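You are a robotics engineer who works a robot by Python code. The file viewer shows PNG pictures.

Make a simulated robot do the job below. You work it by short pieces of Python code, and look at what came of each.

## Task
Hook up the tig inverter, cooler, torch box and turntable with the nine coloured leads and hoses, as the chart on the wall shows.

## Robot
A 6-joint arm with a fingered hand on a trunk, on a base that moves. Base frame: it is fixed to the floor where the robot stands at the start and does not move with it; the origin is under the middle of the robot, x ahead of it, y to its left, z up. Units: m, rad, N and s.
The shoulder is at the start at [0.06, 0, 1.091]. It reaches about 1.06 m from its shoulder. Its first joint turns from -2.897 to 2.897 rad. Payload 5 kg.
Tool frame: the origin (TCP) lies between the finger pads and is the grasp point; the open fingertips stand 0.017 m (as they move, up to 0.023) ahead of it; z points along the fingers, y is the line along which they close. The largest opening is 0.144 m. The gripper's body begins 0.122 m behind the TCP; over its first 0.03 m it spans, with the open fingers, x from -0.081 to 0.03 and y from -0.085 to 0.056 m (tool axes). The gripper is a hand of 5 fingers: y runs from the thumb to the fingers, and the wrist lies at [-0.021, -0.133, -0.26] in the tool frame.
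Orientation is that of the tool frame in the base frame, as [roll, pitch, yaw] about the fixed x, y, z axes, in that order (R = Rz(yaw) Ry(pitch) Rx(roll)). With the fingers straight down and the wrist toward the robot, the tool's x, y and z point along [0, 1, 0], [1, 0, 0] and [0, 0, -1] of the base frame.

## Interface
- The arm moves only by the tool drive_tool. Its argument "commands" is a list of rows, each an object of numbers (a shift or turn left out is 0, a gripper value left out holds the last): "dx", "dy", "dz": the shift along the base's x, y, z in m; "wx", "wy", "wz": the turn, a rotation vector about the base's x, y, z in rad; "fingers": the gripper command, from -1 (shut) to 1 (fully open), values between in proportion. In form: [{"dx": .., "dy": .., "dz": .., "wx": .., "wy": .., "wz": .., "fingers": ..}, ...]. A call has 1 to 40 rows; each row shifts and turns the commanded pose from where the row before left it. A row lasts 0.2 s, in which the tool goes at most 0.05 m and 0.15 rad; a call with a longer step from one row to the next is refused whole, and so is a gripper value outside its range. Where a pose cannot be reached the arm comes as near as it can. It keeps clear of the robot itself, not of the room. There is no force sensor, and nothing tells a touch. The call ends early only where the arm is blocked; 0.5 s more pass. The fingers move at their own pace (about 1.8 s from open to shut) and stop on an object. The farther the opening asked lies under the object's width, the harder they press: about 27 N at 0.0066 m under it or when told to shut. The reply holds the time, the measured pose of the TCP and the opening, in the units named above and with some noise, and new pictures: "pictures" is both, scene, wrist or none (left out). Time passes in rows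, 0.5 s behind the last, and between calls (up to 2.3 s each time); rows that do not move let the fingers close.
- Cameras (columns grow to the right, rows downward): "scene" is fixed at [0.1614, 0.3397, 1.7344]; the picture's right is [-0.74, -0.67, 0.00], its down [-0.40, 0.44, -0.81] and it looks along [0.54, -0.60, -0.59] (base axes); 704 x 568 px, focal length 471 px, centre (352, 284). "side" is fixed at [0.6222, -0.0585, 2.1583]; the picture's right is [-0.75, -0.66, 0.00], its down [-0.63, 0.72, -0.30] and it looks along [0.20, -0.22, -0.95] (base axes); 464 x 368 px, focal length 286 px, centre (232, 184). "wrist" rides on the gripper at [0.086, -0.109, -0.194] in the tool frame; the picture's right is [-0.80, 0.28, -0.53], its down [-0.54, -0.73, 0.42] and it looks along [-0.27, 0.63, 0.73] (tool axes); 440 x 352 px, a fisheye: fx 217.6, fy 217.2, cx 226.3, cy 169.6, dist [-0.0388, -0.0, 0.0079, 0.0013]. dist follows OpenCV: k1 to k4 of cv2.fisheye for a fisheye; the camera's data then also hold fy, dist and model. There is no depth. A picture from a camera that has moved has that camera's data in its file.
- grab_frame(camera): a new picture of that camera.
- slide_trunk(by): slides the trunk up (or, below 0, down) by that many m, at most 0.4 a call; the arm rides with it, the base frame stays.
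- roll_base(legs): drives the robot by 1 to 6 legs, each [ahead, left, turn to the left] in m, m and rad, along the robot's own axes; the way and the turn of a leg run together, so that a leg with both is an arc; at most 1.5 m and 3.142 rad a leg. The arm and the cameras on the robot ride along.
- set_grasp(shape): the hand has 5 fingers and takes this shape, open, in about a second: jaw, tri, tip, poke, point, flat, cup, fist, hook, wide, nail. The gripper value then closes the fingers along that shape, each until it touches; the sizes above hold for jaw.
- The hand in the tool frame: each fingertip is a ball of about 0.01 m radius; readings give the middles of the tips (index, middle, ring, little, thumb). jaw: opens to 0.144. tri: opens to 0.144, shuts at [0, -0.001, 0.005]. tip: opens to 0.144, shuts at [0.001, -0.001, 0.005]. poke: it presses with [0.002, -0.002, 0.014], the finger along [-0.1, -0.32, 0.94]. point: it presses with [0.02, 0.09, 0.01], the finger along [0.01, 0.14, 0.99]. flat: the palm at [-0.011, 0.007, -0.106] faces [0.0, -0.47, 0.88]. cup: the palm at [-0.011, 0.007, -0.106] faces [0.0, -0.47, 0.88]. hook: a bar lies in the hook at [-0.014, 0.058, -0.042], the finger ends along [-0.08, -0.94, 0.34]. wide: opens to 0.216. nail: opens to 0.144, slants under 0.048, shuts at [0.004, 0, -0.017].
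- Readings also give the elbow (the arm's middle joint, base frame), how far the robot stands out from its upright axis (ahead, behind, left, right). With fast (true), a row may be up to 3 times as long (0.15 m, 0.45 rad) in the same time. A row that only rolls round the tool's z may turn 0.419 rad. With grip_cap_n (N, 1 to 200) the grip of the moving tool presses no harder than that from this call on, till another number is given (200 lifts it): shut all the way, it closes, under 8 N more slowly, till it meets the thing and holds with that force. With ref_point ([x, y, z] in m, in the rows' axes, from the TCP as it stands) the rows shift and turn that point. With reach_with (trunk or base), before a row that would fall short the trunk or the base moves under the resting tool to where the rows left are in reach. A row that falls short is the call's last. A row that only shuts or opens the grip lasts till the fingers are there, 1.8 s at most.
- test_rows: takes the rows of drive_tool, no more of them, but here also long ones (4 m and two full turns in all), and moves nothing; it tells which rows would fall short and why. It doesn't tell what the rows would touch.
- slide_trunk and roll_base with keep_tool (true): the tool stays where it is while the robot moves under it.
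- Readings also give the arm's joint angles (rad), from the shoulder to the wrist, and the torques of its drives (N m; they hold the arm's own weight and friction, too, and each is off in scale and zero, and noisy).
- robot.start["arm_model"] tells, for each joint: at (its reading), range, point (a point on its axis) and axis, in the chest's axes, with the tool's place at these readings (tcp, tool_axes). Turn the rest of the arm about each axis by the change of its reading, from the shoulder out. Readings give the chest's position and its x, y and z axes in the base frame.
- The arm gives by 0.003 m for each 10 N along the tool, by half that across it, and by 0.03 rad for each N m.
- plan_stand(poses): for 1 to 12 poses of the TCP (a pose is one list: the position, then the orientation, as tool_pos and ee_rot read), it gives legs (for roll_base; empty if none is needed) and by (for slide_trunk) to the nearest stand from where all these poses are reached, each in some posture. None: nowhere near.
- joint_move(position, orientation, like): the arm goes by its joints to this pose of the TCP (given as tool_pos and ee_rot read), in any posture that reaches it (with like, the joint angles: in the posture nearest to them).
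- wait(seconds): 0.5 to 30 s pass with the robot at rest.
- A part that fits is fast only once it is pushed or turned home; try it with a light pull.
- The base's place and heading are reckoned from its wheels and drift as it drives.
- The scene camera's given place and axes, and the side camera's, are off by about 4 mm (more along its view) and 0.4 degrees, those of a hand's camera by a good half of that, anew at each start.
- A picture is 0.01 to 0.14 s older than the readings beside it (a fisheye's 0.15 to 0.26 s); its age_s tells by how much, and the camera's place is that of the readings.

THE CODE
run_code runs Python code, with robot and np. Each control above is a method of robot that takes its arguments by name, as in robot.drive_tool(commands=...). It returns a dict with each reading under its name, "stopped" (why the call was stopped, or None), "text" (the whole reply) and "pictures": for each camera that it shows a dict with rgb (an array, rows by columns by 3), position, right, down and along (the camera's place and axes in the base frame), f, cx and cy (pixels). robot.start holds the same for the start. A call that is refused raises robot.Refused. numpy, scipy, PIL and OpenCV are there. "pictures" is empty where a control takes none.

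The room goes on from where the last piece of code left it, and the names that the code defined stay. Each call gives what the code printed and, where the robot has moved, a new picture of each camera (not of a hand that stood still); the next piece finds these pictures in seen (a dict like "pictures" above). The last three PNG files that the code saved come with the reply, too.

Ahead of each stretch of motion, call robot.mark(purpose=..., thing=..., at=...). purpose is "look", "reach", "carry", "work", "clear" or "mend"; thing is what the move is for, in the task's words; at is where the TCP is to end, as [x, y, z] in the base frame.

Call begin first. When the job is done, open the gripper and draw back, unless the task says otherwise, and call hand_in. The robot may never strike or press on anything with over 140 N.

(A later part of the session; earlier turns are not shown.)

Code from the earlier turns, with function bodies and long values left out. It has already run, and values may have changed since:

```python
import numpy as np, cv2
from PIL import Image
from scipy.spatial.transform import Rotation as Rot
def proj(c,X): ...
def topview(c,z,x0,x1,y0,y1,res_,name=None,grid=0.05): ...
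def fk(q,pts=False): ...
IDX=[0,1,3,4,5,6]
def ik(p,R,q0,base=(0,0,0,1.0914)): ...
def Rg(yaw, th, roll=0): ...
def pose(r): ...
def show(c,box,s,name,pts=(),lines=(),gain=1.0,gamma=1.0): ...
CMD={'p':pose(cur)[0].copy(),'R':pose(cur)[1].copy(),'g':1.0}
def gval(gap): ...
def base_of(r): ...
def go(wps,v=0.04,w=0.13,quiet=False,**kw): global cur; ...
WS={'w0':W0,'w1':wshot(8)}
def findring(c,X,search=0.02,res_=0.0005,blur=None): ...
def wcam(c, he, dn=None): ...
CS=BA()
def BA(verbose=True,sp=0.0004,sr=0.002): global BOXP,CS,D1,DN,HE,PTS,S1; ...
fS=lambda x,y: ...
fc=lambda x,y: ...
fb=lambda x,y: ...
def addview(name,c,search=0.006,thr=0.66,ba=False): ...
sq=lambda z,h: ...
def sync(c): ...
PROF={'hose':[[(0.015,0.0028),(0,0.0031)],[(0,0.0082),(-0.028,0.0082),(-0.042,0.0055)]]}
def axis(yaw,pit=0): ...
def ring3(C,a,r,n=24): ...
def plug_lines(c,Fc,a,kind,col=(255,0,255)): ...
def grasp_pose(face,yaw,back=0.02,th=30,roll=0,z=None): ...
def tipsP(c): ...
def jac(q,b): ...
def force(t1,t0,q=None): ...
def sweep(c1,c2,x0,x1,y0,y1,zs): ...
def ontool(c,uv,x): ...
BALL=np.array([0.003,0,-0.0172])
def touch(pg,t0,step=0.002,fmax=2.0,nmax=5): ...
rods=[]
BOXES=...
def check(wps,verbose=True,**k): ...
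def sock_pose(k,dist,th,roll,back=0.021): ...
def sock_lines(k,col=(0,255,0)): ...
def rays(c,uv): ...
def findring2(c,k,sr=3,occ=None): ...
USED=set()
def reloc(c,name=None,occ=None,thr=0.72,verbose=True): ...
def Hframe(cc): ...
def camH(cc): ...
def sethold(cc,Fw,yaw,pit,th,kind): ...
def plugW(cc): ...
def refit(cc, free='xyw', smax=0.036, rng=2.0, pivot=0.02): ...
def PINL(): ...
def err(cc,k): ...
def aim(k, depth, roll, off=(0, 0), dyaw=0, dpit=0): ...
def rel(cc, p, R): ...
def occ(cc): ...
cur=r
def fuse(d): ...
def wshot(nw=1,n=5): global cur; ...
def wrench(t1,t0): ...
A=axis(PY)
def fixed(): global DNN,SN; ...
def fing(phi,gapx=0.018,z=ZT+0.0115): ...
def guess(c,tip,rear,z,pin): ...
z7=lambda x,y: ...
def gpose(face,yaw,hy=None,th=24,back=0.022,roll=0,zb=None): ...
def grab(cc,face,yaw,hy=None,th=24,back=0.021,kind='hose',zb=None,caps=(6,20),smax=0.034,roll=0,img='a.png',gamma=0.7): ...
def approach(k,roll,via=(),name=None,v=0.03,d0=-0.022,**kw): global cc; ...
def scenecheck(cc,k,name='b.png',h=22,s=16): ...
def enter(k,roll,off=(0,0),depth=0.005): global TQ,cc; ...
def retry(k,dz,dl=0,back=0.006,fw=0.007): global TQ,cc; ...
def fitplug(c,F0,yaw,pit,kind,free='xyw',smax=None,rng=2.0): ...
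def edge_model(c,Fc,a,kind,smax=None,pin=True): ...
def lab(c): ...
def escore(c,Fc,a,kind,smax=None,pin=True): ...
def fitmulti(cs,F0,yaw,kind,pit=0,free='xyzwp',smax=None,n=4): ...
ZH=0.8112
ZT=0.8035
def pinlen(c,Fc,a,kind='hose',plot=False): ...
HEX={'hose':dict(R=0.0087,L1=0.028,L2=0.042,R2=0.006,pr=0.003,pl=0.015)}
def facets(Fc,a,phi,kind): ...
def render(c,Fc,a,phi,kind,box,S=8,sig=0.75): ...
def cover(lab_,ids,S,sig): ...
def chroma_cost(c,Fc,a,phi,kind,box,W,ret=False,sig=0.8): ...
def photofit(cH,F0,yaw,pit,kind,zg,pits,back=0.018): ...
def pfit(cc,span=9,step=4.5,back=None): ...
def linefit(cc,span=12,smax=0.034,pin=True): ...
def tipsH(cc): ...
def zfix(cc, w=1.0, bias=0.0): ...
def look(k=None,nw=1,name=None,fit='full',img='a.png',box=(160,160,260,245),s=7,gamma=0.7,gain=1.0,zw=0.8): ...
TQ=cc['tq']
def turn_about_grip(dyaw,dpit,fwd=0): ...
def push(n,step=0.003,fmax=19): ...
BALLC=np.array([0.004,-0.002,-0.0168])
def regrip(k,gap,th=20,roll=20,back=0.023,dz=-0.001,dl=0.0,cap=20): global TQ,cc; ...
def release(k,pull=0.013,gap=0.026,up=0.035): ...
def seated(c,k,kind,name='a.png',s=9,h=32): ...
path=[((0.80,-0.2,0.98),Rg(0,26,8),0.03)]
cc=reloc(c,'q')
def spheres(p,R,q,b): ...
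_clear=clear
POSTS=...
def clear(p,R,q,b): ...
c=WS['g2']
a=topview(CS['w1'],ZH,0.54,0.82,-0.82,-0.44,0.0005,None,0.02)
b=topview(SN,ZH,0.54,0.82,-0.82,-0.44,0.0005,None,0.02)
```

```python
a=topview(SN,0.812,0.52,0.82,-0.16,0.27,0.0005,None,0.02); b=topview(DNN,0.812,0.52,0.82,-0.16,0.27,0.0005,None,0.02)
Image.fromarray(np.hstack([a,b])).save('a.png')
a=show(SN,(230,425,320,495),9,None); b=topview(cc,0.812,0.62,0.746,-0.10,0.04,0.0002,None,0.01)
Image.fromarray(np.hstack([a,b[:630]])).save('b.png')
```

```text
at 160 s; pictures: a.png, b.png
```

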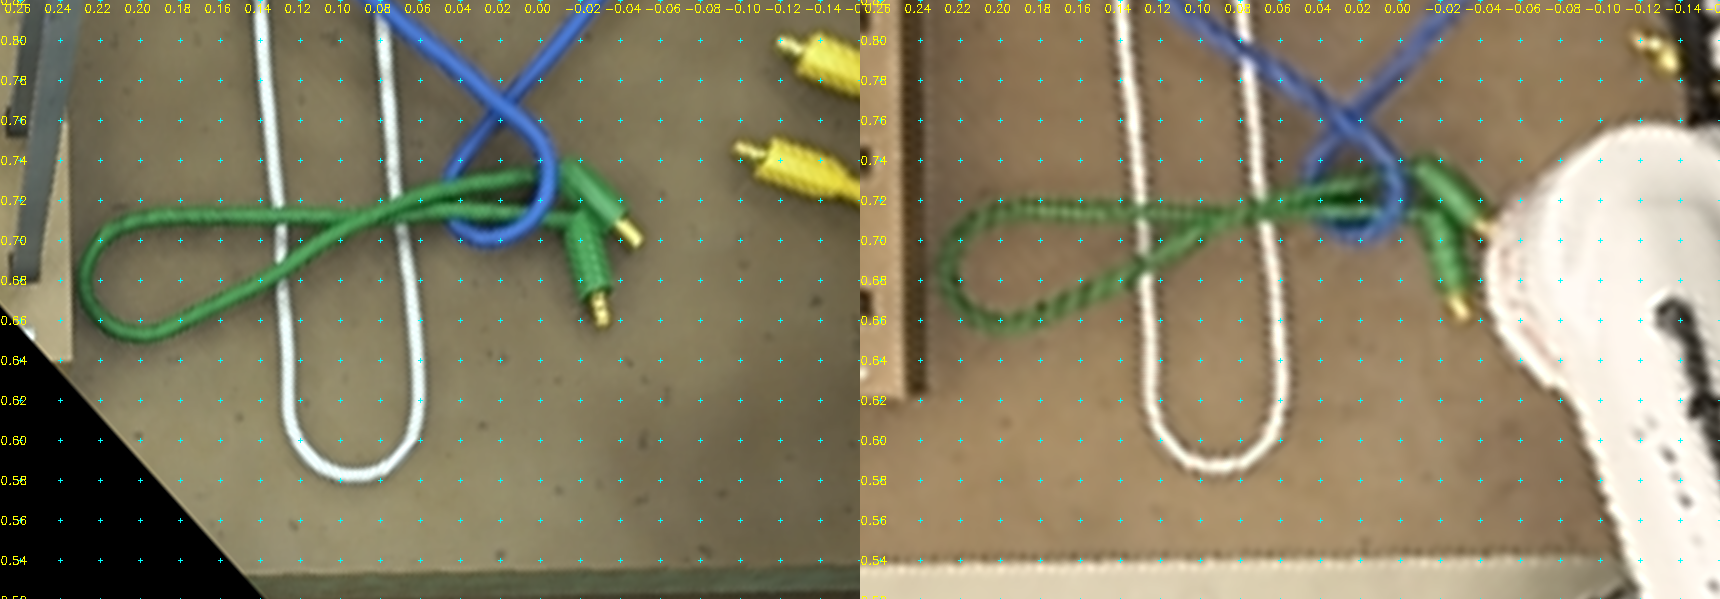

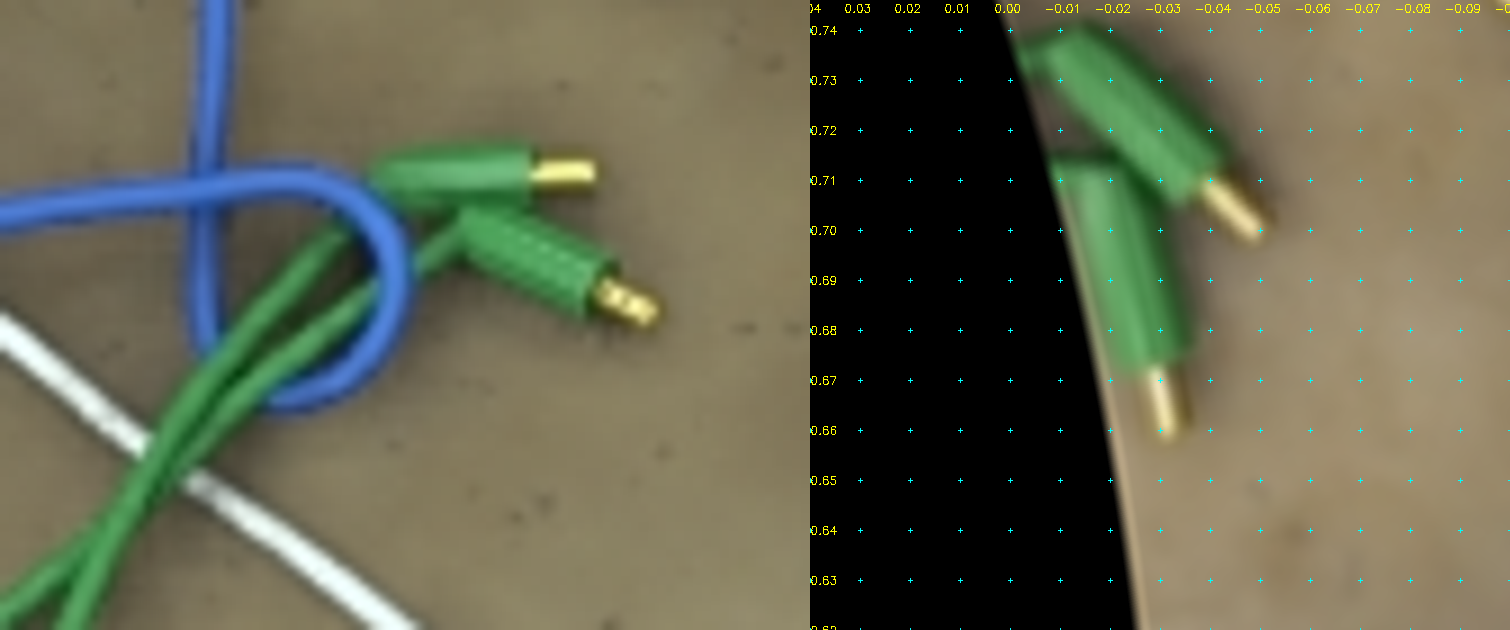

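```python
b=base_of(cur); print(b)
def sweepyaw(g,th,yaws,dz=0):
    bb=(b[0],b[1],b[2],b[3]+dz); out=[]
    for seq in (yaws[yaws>=0],yaws[yaws<=0][::-1]):
        q,e=ik(g-Rg(0,th)@BALL,Rg(0,th),np.array([0,0.7,0,1.8,-1.3,1.0,2.5]),bb); y0=0
        for y in seq:
            for yy in np.linspace(y0,y,4)[1:]: R=Rg(yy,th); q,e=ik(g-R@BALL,R,q,bb)
            y0=y; out.append((y,'%d:%s'%(y,np.round(q[4:],1).tolist() if e<1e-3 else 'X')))
    print(g[:2],'th',th,'dz',dz,' '.join(s for y,s in sorted(set(out))))
Y=np.array([-120,-105,-90,-60,0,30,60,90,120,150])
for g in ([0.68,-0.03,0.812],[0.62,-0.15,0.812],[0.73,-0.14,0.812],[0.62,-0.45,0.812],[0.63,-0.73,0.812]):
    for dz in (0,-0.15): sweepyaw(np.array(g),18,Y,dz)
```

```text
(0.1652, -0.2372, np.float64(0.009199740450514167), 1.0907)
[ 0.68 -0.03] th 18 dz 0 -120:X -105:X -90:X -60:[-0.8, 1.8, 2.8] 0:[-1.1, 1.2, 2.7] 30:[-1.5, 0.9, 2.7] 60:[-2.1, 0.6, 3.0] 90:X 120:[-1.2, -0.6, 1.3] 150:[-1.7, -0.9, 1.6]
[ 0.68 -0.03] th 18 dz -0.15 -120:X -105:X -90:[-0.8, 2.3, 2.8] -60:[-1.0, 2.2, 2.6] 0:[-1.1, 1.5, 2.3] 30:[-1.2, 1.1, 2.2] 60:[-1.3, 0.6, 2.0] 90:[0.4, 0.1, -0.1] 120:[0.9, 0.6, -1.3] 150:[0.6, 1.1, -1.7]
[ 0.62 -0.15] th 18 dz 0 -120:X -105:X -90:X -60:[-0.7, 1.5, 2.9] 0:[-1.2, 1.0, 2.9] 30:X 60:X 90:X 120:[-1.4, -0.7, 1.2] 150:[-1.8, -1.0, 1.4]
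[ 0.62 -0.15] th 18 dz -0.15 -120:X -105:X -90:[-0.7, 2.1, 2.9] -60:[-0.9, 1.9, 2.7] 0:[-1.1, 1.3, 2.4] 30:[-1.3, 0.9, 2.2] 60:X 90:X 120:[0.8, 0.9, -1.6] 150:[0.5, 1.2, -2.0]
[ 0.73 -0.14] th 18 dz 0 -120:X -105:X -90:[-0.7, 2.0, 2.9] -60:[-0.9, 1.8, 2.7] 0:[-1.2, 1.1, 2.7] 30:[-1.7, 0.7, 2.8] 60:X 90:X 120:[-1.5, -0.7, 1.5] 150:[-1.9, -1.1, 1.6]
[ 0.73 -0.14] th 18 dz -0.15 -120:X -105:[-0.8, 2.4, 2.8] -90:[-0.9, 2.4, 2.7] -60:[-1.0, 2.1, 2.5] 0:[-1.2, 1.3, 2.3] 30:[-1.3, 0.9, 2.1] 60:[-1.2, 0.3, 1.8] 90:[1.0, 0.3, -1.0] 120:[0.8, 0.8, -1.5] 150:[0.5, 1.3, -1.9]
[ 0.62 -0.45] th 18 dz 0 -120:[-0.7, 1.8, 3.0] -105:[-0.8, 1.7, 2.9] -90:[-0.8, 1.5, 2.8] -60:[-1.0, 1.2, 2.8] 0:[-2.0, 0.7, 3.0] 30:X 60:X 90:[-1.6, -0.8, 1.4] 120:[-1.9, -1.1, 1.5] 150:[-2.1, -1.4, 1.5]
[ 0.62 -0.45] th 18 dz -0.15 -120:[-0.9, 2.1, 2.7] -105:[-0.9, 2.0, 2.6] -90:[-1.0, 1.9, 2.6] -60:[-1.1, 1.6, 2.4] 0:[-1.3, 0.7, 2.1] 30:[-0.7, 0.1, 1.2] 60:[1.0, 0.5, -1.3] 90:[0.7, 1.0, -1.7] 120:[0.4, 1.4, -2.1] 150:[0.0, 1.7, -2.4]
[ 0.63 -0.73] th 18 dz 0 -120:[-1.2, 2.2, 2.3] -105:[-1.1, 1.9, 2.4] -90:[-1.1, 1.7, 2.4] -60:[-1.2, 1.2, 2.4] 0:[-2.2, 0.3, 2.8] 30:[-1.2, -0.3, 1.5] 60:[-1.8, -0.7, 1.9] 90:[-2.0, -1.2, 1.9] 120:[-2.0, -1.8, 2.0] 150:X
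[ 0.63 -0.73] th 18 dz -0.15 -120:[-1.5, 2.6, 1.9] -105:[-1.3, 2.2, 2.1] -90:[-1.2, 1.9, 2.1] -60:[-1.2, 1.4, 2.1] 0:[-0.9, 0.3, 1.5] 30:[0.8, 0.4, -0.7] 60:[0.7, 0.9, -1.3] 90:[0.4, 1.4, -1.8] 120:[-0.0, 2.0, -2.2] 150:X
at 160 s; pictures: none, as the robot has not moved
```

```python
def gp(g,yaw,th,roll=0): R=Rg(yaw,th,roll); return np.array(g)-R@BALL,R
KP={'red':gp([0.763,-0.743,0.812],-78,22),'orange':gp([0.66,-0.73,0.813],-73,22),'yel1':gp([0.785,-0.16,0.812],68,20),'yel2':gp([0.73,-0.14,0.812],70,20),'K1':gp([0.90,-0.41,0.813],8,24),'K2':gp([0.89,-0.45,0.813],-25,26),
'RETURN':gp(PTS['RETURN']-A*0.02,1,20,25),'FLOW':gp(PTS['FLOW']-A*0.02,1,20,12),'WARM':gp(PTS['WARM']-A*0.02,1,20,22),'IGAS':gp(PTS['IGAS']-A*0.02,1,20,26),'PLUS':gp(PTS['PLUS']-A*0.02,1,20,26),'EARTH':gp(PTS['EARTH']-A*0.02,1,20,20),'TPURGE':gp(PTS['TPURGE']-A*0.02,1,20,10),'START':gp(PTS['START']-A*0.02,1,20,5),'AUTO':gp(PTS['AUTO']-A*0.02,1,20,5),'high':gp([0.68,-0.6,1.46],0,70),'highL':gp([0.68,0.05,1.46],0,70)}
for dz in (0,-0.12,-0.2):
    bb=(b[0],b[1],b[2],b[3]+dz); print('dz',dz)
    s=''
    for k,(p,R) in KP.items():
        q,e=min([ik(p,R,np.array([0,0.7,0,1.5,j5,1.0,j7]),bb) for j5,j7 in[(-1.2,2.2),(0.3,0),(-0.5,1.2)]],key=lambda a:round(a[1],3)+(a[0][5]<0)*0.0005)
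        cl=clear(p,R,q,bb); kk=min(cl,key=cl.get); s+=' | %s %s%s%s'%(k,np.round(q[3:],1).tolist(),'' if e<1e-3 else 'X%.3f'%e,' %s %d'%(kk,cl[kk]*1e3) if cl[kk]<0.012 else '')
    print(s)
```

```text
dz 0
 | red [0.7, -1.2, 1.8, 2.1] | orange [1.4, -1.2, 1.4, 2.4] | yel1 [2.3, 0.1, -0.3, 0.6] | yel2 [2.4, 0.2, -0.4, 0.6] | K1 [1.8, -1.6, 0.6, 2.6] | K2 [1.5, -1.3, 1.1, 2.5] cam-inv -10 | RETURN [1.3, -0.7, 1.1, 2.2] cam-cool 5 | FLOW [1.1, -1.0, 1.5, 2.0] | WARM [1.5, -0.7, 0.9, 2.1] | IGAS [1.5, -0.5, 0.7, 1.6] cam-inv 5 | PLUS [1.3, -0.3, 0.8, 1.2] cam-inv 5 | EARTH [1.1, -0.4, 0.8, 1.1] | TPURGE [0.9, -0.6, 0.8, 1.1] | START [1.1, -0.7, 0.8, 1.3] | AUTO [1.5, -1.0, 0.8, 1.7] | high [1.8, 0.2, 0.5, 0.9] | highL [1.4, -2.1, 2.2, 2.1]
dz -0.12
 | red [0.7, -1.3, 2.0, 1.9] | orange [1.4, -1.2, 1.6, 2.2] | yel1 [2.3, -1.5, 0.0, 2.0] | yel2 [2.4, -2.4, 0.0, 2.9] | K1 [1.8, -1.3, 0.7, 2.2] | K2 [1.5, -1.3, 1.2, 2.3] cam-inv -10 | RETURN [1.2, -0.7, 1.3, 2.0] cam-cool 5 | FLOW [0.9, -1.1, 1.7, 1.8] | WARM [1.4, -0.7, 1.1, 1.9] | IGAS [1.5, -0.5, 1.0, 1.4] cam-inv 5 | PLUS [1.3, -0.4, 1.0, 1.1] cam-inv 5 | EARTH [1.0, -0.4, 1.1, 1.0] | TPURGE [0.8, -0.6, 1.0, 0.9] | START [1.0, -0.7, 1.0, 1.1] | AUTO [1.4, -0.9, 1.0, 1.5] | high [1.4, -0.0, 0.8, 0.9] | highL [0.9, -2.3, 2.4, 1.6]
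dz -0.2
 | red [0.6, -1.5, 2.2, 1.7] | orange [1.3, -1.2, 1.7, 2.1] | yel1 [2.2, -0.1, 0.2, 0.6] | yel2 [2.3, -0.2, 0.2, 0.7] | K1 [1.7, -1.1, 0.8, 1.9] | K2 [1.5, -1.2, 1.3, 2.1] cam-inv -10 | RETURN [1.1, -0.8, 1.5, 1.9] cam-cool 5 | FLOW [0.7, -1.2, 2.0, 1.6] | WARM [1.3, -0.7, 1.3, 1.7] | IGAS [1.4, -0.5, 1.2, 1.3] cam-inv 5 | PLUS [1.1, -0.4, 1.2, 1.0] cam-inv 5 | EARTH [0.8, -0.5, 1.3, 0.9] | TPURGE [0.6, -0.6, 1.3, 0.8] | START [0.7, -0.7, 1.3, 0.9] | AUTO [1.2, -0.9, 1.2, 1.3] | high [1.0, -0.1, 1.1, 0.9] | highL [0.2, -2.4, 2.4, 1.2]X0.014
at 160 s; pictures: none, as the robot has not moved
```

```python
f=fitplug(cc,np.array([0.6725,-0.029,ZH]),-166,0,'hose'); print(f)
face,yaw=f[0],f[1]
robot.mark(purpose='reach',thing='green hose plug',at=[0.685,-0.026,0.80])
r=robot.slide_trunk(by=-0.14,keep_tool=True); cur=r; print(r['tool_pos'],r['joint angles'],r['chest position'],r['stopped'])
CMD['p']=pose(r)[0].copy()
pg,Rp=gpose(face,yaw,yaw+180,16,0.011,-2.5)
path=[(pg+[0,-0.03,0.08],Rp,0.028),(pg+[0,0,0.035],Rp,None,0.025)]
if check(path+[(pg,Rp)]): go(path)
c=wshot(); cc=reloc(c,'r'); f=fitplug(cc,face,yaw,0,'hose'); print(f,cc['tp']-pg)
show(cc,(150,150,290,270),7,'a.png',pts=tipsP(c),lines=plug_lines(cc,f[0],axis(f[1]),'hose'),gamma=0.7)
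```

```text
(array([ 0.6739, -0.0284,  0.8112]), np.float64(-168.09351648295853), 0.0, np.float64(5.1081799899573195))
[0.7996, -0.2003, 0.9786] [-0.291, 0.061, 0.0, 1.806, -1.07, 1.358, 1.92] [0.1642, -0.2376, 0.9508] None
rows 10 ikerr 0.0000 jump 0.09 marg 0.57 qend [-0.76  0.31  1.99 -1.18  1.4   2.26] clear {}
t164.7 tcp [ 0.6875 -0.0255  0.8257] err mm [ 0.9  1.  -3.2] rot [-0.1 -0.1 -0.3] gap 0.0304 q [-0.76  0.26  1.96 -1.19  1.46  2.19]
reloc [ 0.7 -0.2  0.3  1.2 -0.1 -0.4] RETURN:0.98(0.0,0.1) WARM:0.97(-0.0,0.1) POWER:0.96(-0.1,0.0) SWITCH:0.98(-0.0,0.0) TGAS:0.98(0.0,-0.0) MINUS:0.90(0.0,-0.1) IGAS:0.82(-0.0,-0.1) IPURGE:0.78(0.0,-0.2) PLUS:0.83(-0.1,-0.0) PUMP:0.96(0.0,-0.1) TRIGGER:0.88(0.1,-0.1) AUTO:0.91(0.1,0.1) EARTH:0.81(-0.1,0.1) TPURGE:0.90(-0.1,0.1) START:0.84(-0.0,0.1)
(array([ 0.6722, -0.0279,  0.8112]), np.float64(-166.59578739447508), 0.0, np.float64(4.250726972646101)) [0.0016 0.0003 0.0328]
at 165 s; pictures: scene, wrist, side, a.png
```

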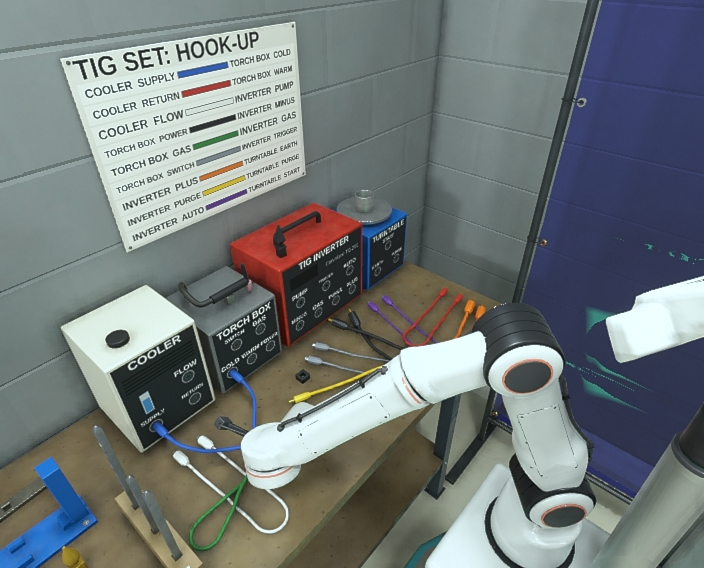

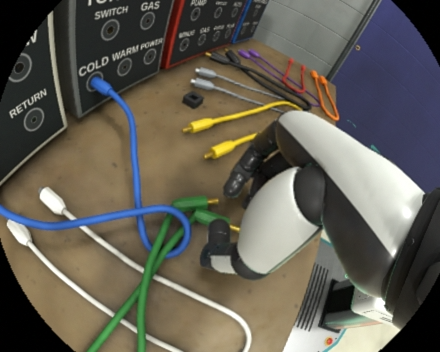

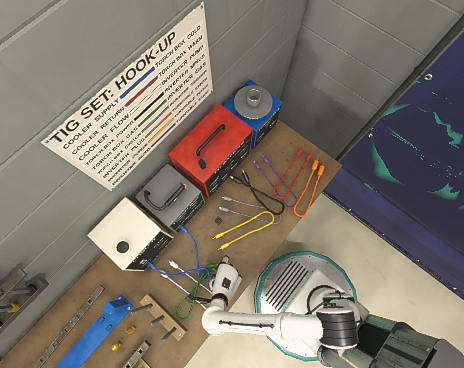

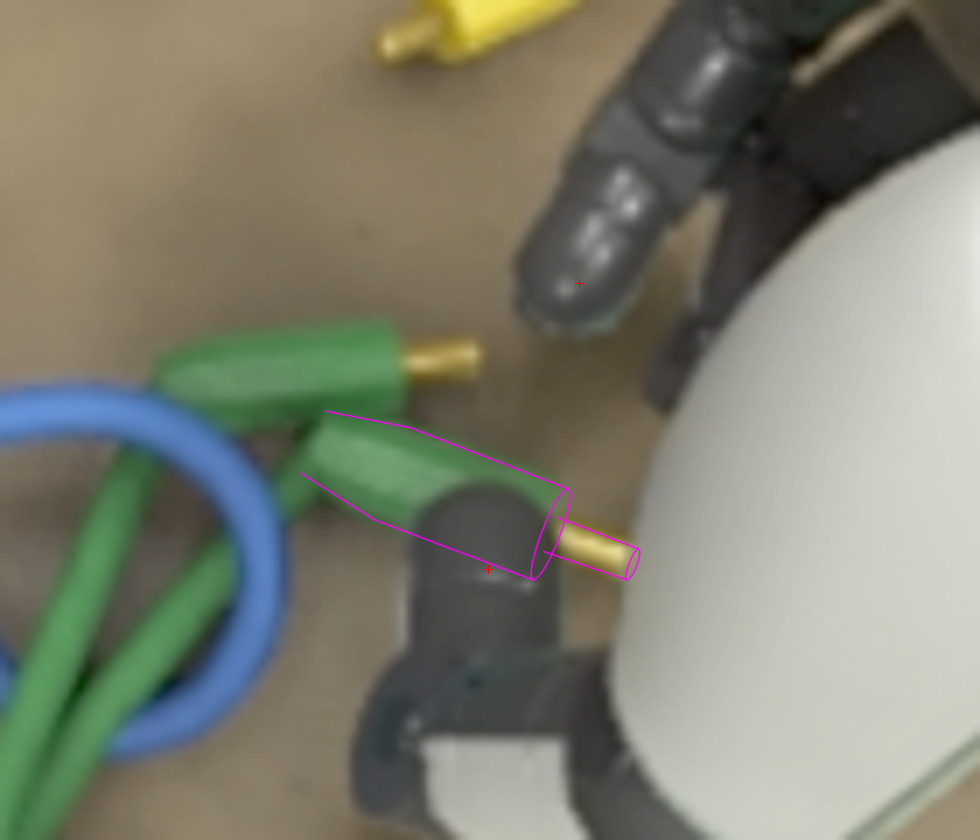

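```python
print(CMD, f, pg)
print(PROF, HEX)
print({k:np.round(v,4) for k,v in PTS.items()})
fixed()
```

```text
{'p': array([ 0.6866, -0.0265,  0.8289]), 'R': array([[ 0.9381,  0.2061,  0.2784],
       [ 0.2101, -0.9776,  0.0158],
       [ 0.2754,  0.0436, -0.9603]]), 'g': -0.6002855103497502} (array([ 0.6722, -0.0279,  0.8112]), np.float64(-166.59578739447508), 0.0, np.float64(4.250726972646101)) [ 0.6866 -0.0265  0.7939]
{'hose': [[(0.015, 0.0028), (0, 0.0031)], [(0, 0.0082), (-0.028, 0.0082), (-0.042, 0.0055)]]} {'hose': {'R': 0.0087, 'L1': 0.028, 'L2': 0.042, 'R2': 0.006, 'pr': 0.003, 'pl': 0.015}}
{'SUPPLY': array([0.9357, 0.146 , 0.8616]), 'RETURN': array([0.9377, 0.0459, 0.8616]), 'FLOW': array([0.9376, 0.046 , 0.9364]), 'COLD': array([ 0.9395, -0.0619,  0.8616]), 'WARM': array([ 0.9406, -0.1238,  0.8617]), 'POWER': array([ 0.9417, -0.1858,  0.8617]), 'SWITCH': array([ 0.94  , -0.0889,  0.9365]), 'TGAS': array([ 0.9413, -0.1638,  0.9366]), 'MINUS': array([ 0.9434, -0.2935,  0.8618]), 'IGAS': array([ 0.9446, -0.3663,  0.8617]), 'IPURGE': array([ 0.9459, -0.4402,  0.8618]), 'PLUS': array([ 0.9471, -0.5133,  0.8618]), 'PUMP': array([ 0.9436, -0.3034,  0.9366]), 'TRIGGER': array([ 0.9453, -0.4032,  0.9367]), 'AUTO': array([ 0.9469, -0.5031,  0.9368]), 'EARTH': array([ 0.9491, -0.6376,  0.8619]), 'TPURGE': array([ 0.9508, -0.7372,  0.862 ]), 'START': array([ 0.9499, -0.6875,  0.9368]), 'inv top FL': array([ 0.9459, -0.2486,  1.067 ]), 'inv top FR': array([ 0.953 , -0.5608,  1.0674]), 'inv top BL': array([ 1.1367, -0.2414,  1.0684]), 'inv bot FL': array([ 0.9463, -0.2457,  0.8138]), 'cool top FR': array([ 0.9393, -0.0009,  1.0695]), 'cool top FL': array([0.9383, 0.1915, 1.0641]), 'cool bot FR': array([ 0.944 , -0.001 ,  0.8087]), 'cool bot FL': array([0.9391, 0.1928,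 0.8086]), 'table corner': array([ 0.553 , -0.8228,  0.802 ]), 'yel1': array([ 0.7873, -0.1496,  0.8114]), 'yel2': array([ 0.7354, -0.13  ,  0.8113]), 'wh1': array([0.8622, 0.086 , 0.8117]), 'wh2': array([0.8596, 0.1435, 0.8121]), 'gr1': array([ 0.8756, -0.3078,  0.8139]), 'gr2': array([ 0.8523, -0.2585,  0.8133]), 'nut': array([ 0.8376, -0.2001,  0.8135]), 'tt top FR': array([ 0.9509, -0.7802,  1.011 ]), 'tt top FL': array([ 0.9541, -0.5944,  1.0042]), 'K1t': array([ 0.9417, -0.4006,  0.816 ]), 'K2t': array([ 0.9184, -0.4678,  0.8258]), 'G1t': array([ 0.9029, -0.2965,  0.8123]), 'G2t': array([ 0.8778, -0.2466,  0.8148]), 'Y1t': array([ 0.8007, -0.1187,  0.812 ]), 'B1t': array([ 0.8887, -0.0079,  0.8139]), 'B2t': array([ 0.8644, -0.0672,  0.8173]), 'N1t': array([ 0.6629, -0.0565,  0.813 ]), 'N2t': array([ 0.6105, -0.0607,  0.8121])}
at 165 s; pictures: none, as the robot has not moved
```

```python
fixed()
Image.fromarray(SN['rgb']).resize((1408,1136),Image.BICUBIC).save('a.png')
topview(SN,ZT+0.005,0.5,1.0,-0.85,0.3,0.0008,'b.png');
topview(DNN,ZT+0.005,0.5,1.0,-0.85,0.3,0.0008,'c.png');
```

```text
at 165 s; pictures: a.png, b.png, c.png
```

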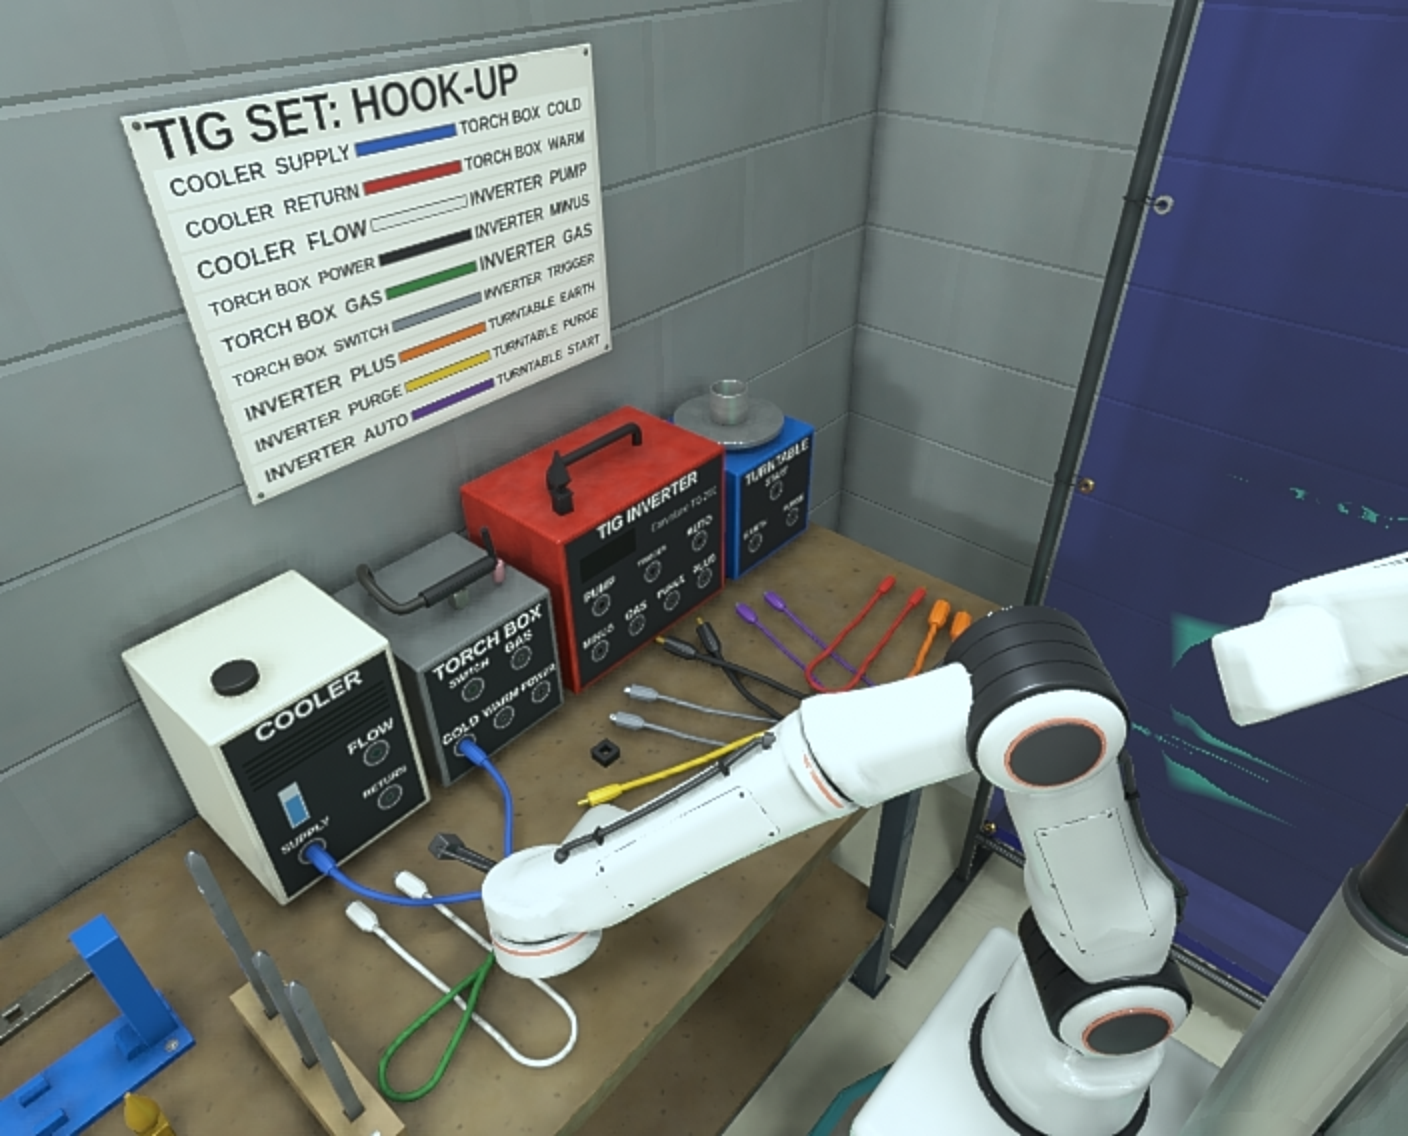

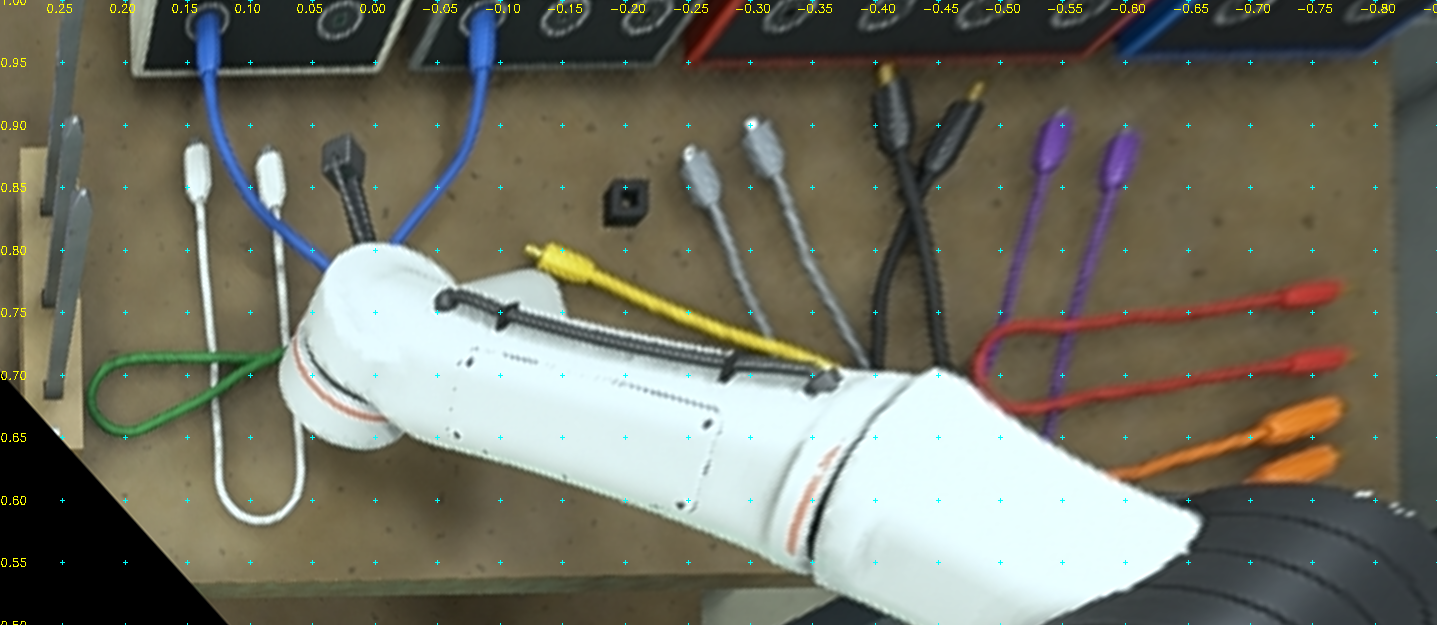

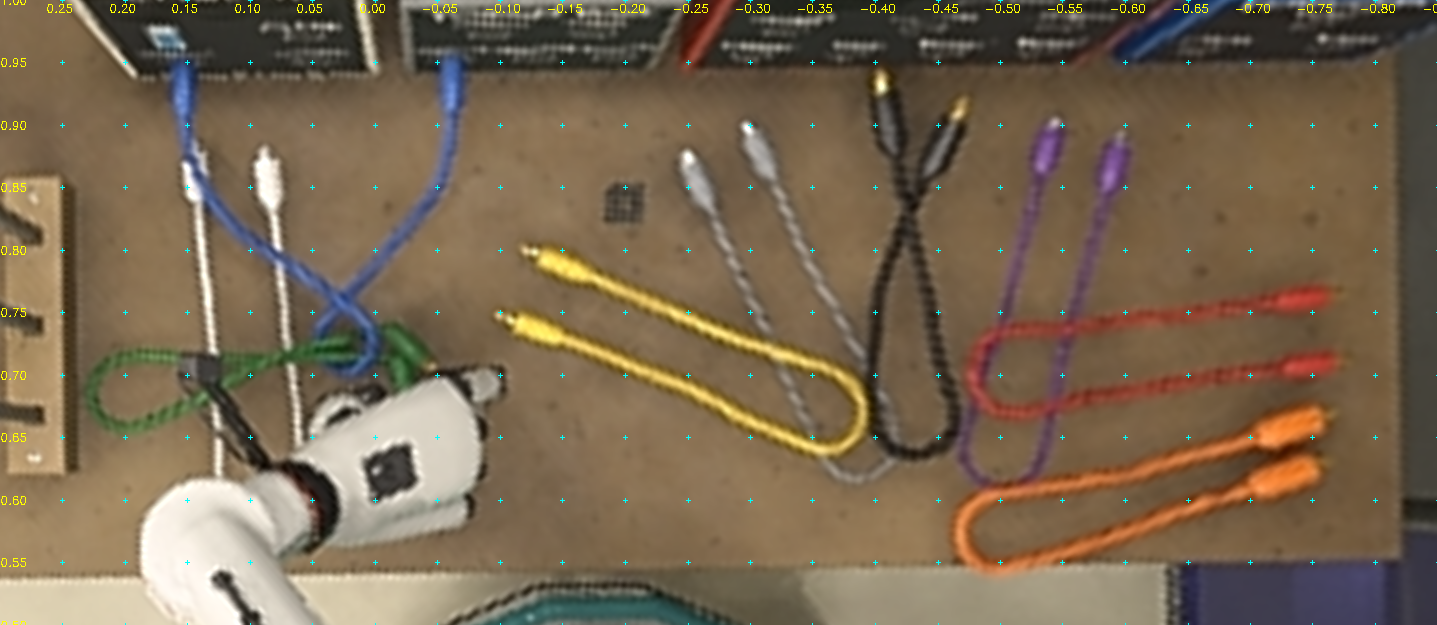

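```python
print(BOXES,POSTS,rods,BALL,BALLC,IDX)
show(cc,(0,0,440,352),2.5,'a.png',gamma=0.8);
show(cc,(150,150,290,280),7,'b.png',lines=plug_lines(cc,f[0],axis(f[1]),'hose'),gamma=0.7);
```

```text
{'cool': (0.9385, 0.197, -0.004, 1.072), 'torch': (0.9415, -0.026, -0.224, 1.012), 'inv': (0.9453, -0.245, -0.565, 1.072), 'tt': (0.949, -0.59, -0.788, 1.014)} {'finial': (array([ 0.993, -0.294,  1.165]), 0.016), 'torchcap': (array([ 1.   , -0.182,  1.1  ]), 0.012), 'torchbody': (array([ 1.  , -0.11,  1.06]), 0.015), 'torchbody2': (array([ 1.  , -0.06,  1.06]), 0.015), 'plate': (array([ 1.045, -0.69 ,  1.035]), 0.09)} [array([0.8066, 0.263 , 1.0901]), array([0.7363, 0.2629, 1.0221]), array([0.668 , 0.2622, 1.0573])] [ 0.003   0.     -0.0172] [ 0.004  -0.002  -0.0168] [0, 1, 3, 4, 5, 6]
at 165 s; pictures: a.png, b.png
```

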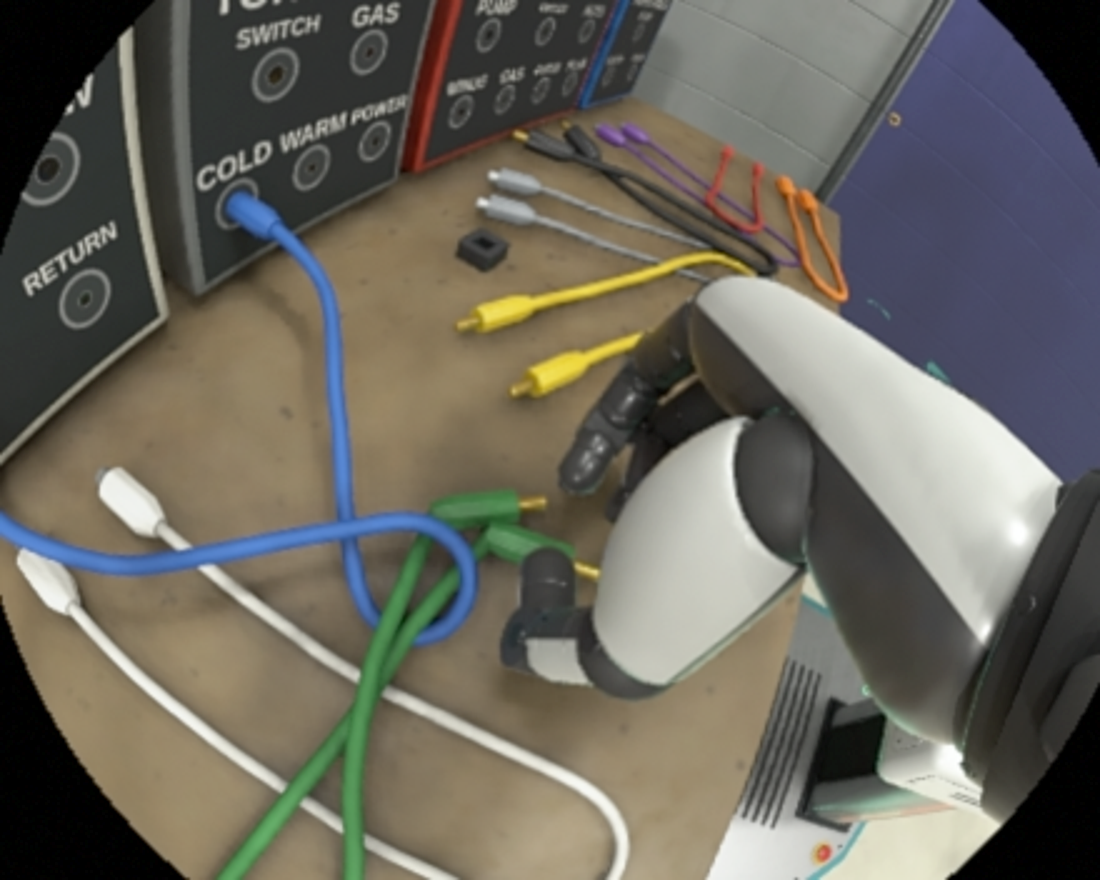

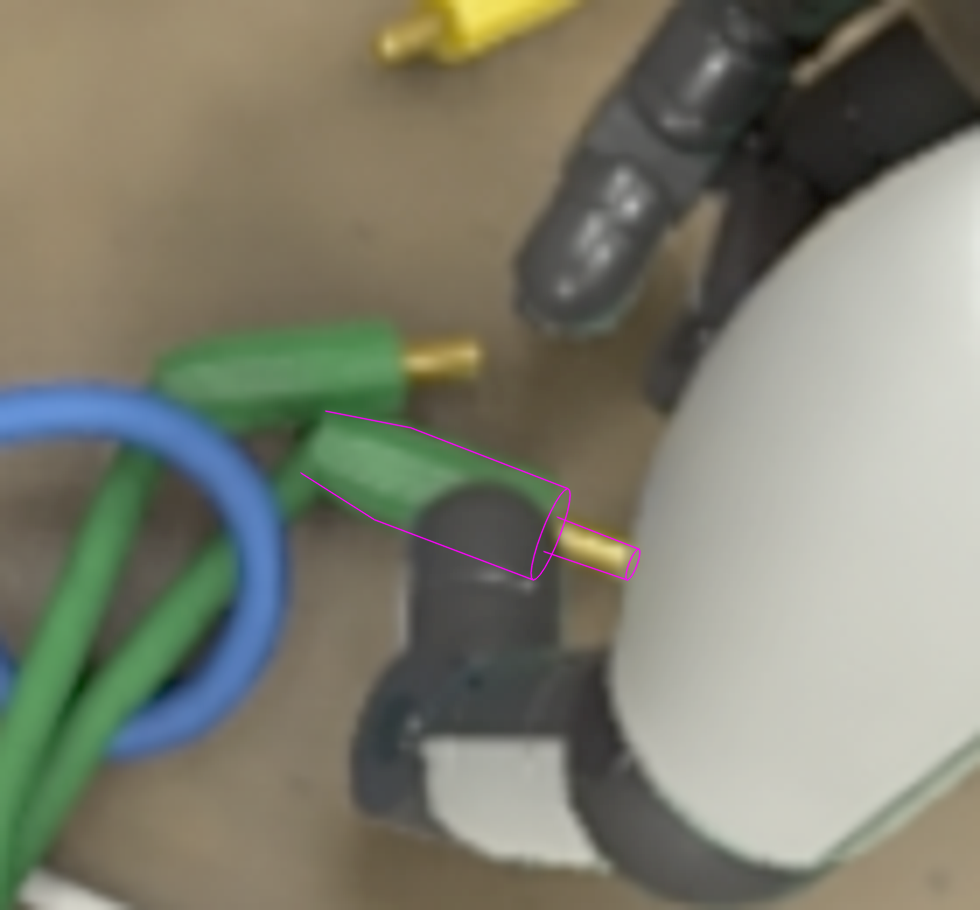

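```python
robot.mark(purpose='reach',thing='green hose plug',at=pg.tolist())
t0=cc['tq']
pg,Rp=gpose(f[0],f[1],f[1]+180,16,0.011,-2.5)
print(check([rel(cc,pg,Rp)+(None,0.006)]))
go([rel(cc,pg+[0,0,0.008],Rp)+(None,0.012),rel(cc,pg,Rp)+(None,0.004)],quiet=True); tp,tR=pose(cur); print('down',force(cur['joint torques'],t0),'ball',tp+tR@BALL)
go([(None,None,-1)],grip_cap_n=6,quiet=True)
c=wshot(); cc=reloc(c,verbose=False); print('gap',c['gap'])
show(cc,(150,150,290,280),7,'a.png',pts=tipsP(cc),gamma=0.7);
```

```text
rows 6 ikerr 0.0000 jump 0.02 marg 0.55 qend [-0.76  0.29  2.01 -1.19  1.37  2.25] clear {}
True
down [0.5 0.6 0.2] ball [ 0.6812 -0.0259  0.8126]
gap 0.0101
at 169 s; pictures: scene, wrist, side, a.png
```

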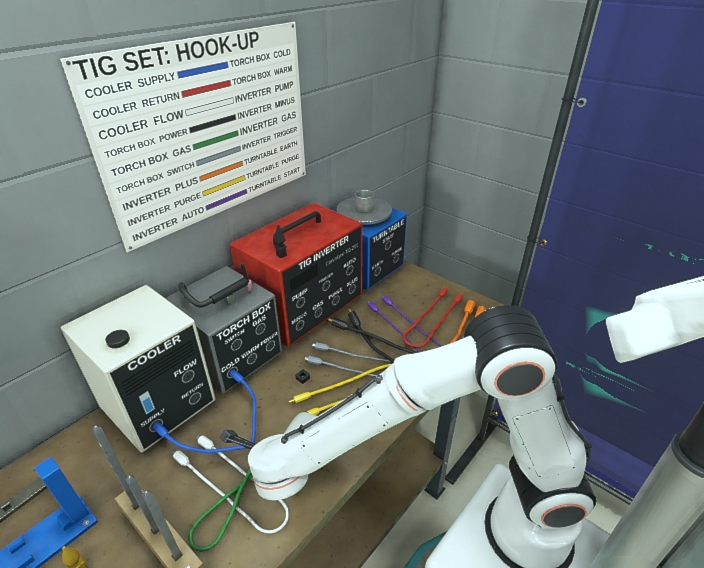

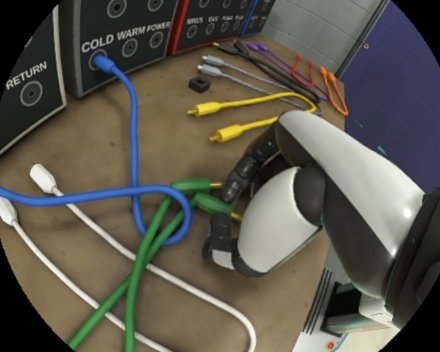

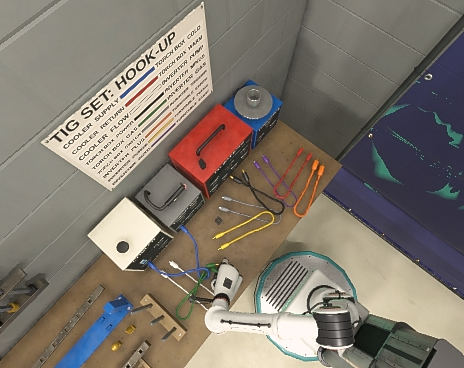

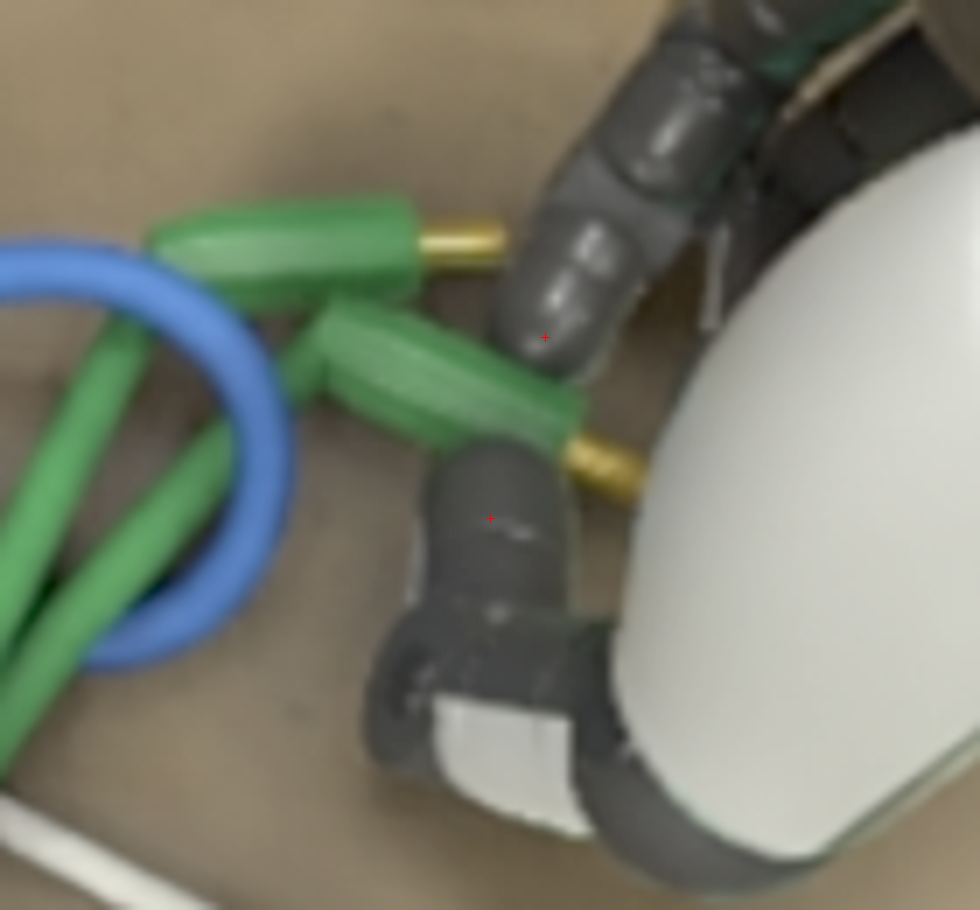

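```python
g0=CMD['p']+CMD['R']@BALL
path=[gp(g0+[-0.002,-0.006,0.02],16,16,0)+(-1,0.012),gp([0.64,-0.14,0.85],60,16,20)+(-1,),gp([0.605,-0.27,0.84],110,16,15)+(-1,),gp([0.60,-0.285,0.8135],115,16,0)+(-1,0.012)]
print(check(path))
for r in (5,10):
    print(check(path[:-1]+[gp([0.60,-0.285,0.8135],115,16,r)+(-1,0.012)]))
```

```text
rows 19 ikerr 0.0000 jump 0.38 marg 0.18 qend [ 0.58 -0.02  2.38  0.69  1.02 -1.86] clear {}
True
rows 19 ikerr 0.0000 jump 0.38 marg 0.19 qend [ 0.53 -0.01  2.34  0.57  1.   -1.7 ] clear {}
True
rows 19 ikerr 0.0000 jump 0.38 marg 0.19 qend [ 0.48  0.    2.3   0.45  1.   -1.55] clear {}
True
at 169 s; pictures: none, as the robot has not moved
```

```python
robot.mark(purpose='carry',thing='green hose plug',at=path[-1][0].tolist())
go(path,v=0.035,grip_cap_n=12)
c=wshot(); cc=reloc(c); fixed()
show(cc,(0,0,440,352),2.5,'a.png',gamma=0.8);
topview(DNN,ZT+0.005,0.5,1.0,-0.85,0.3,0.0008,'c.png');
topview(SN,ZT+0.005,0.5,1.0,-0.85,0.3,0.0008,'b.png');
```

```text
t173.1 tcp [ 0.6004 -0.2845  0.7967] err mm [ 1.2 -1.2  0.6] rot [-0.  -0.2 -0.4] gap 0.0084 q [ 0.58 -0.02  2.39  0.7   1.01 -1.86]
reloc [ 1.2 -0.2 -0.   0.   1.2 -0.7] RETURN:0.95(0.0,-0.0) WARM:0.97(-0.1,-0.0) POWER:0.97(-0.1,-0.1) SWITCH:0.98(0.0,0.0) TGAS:0.98(-0.1,-0.0) MINUS:0.97(-0.1,-0.1) IGAS:0.97(0.0,-0.0) IPURGE:0.97(0.1,0.1) PUMP:0.97(0.0,-0.0) TRIGGER:0.98(0.1,0.1)
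at 174 s; pictures: scene, wrist, side, a.png, c.png, b.png
```

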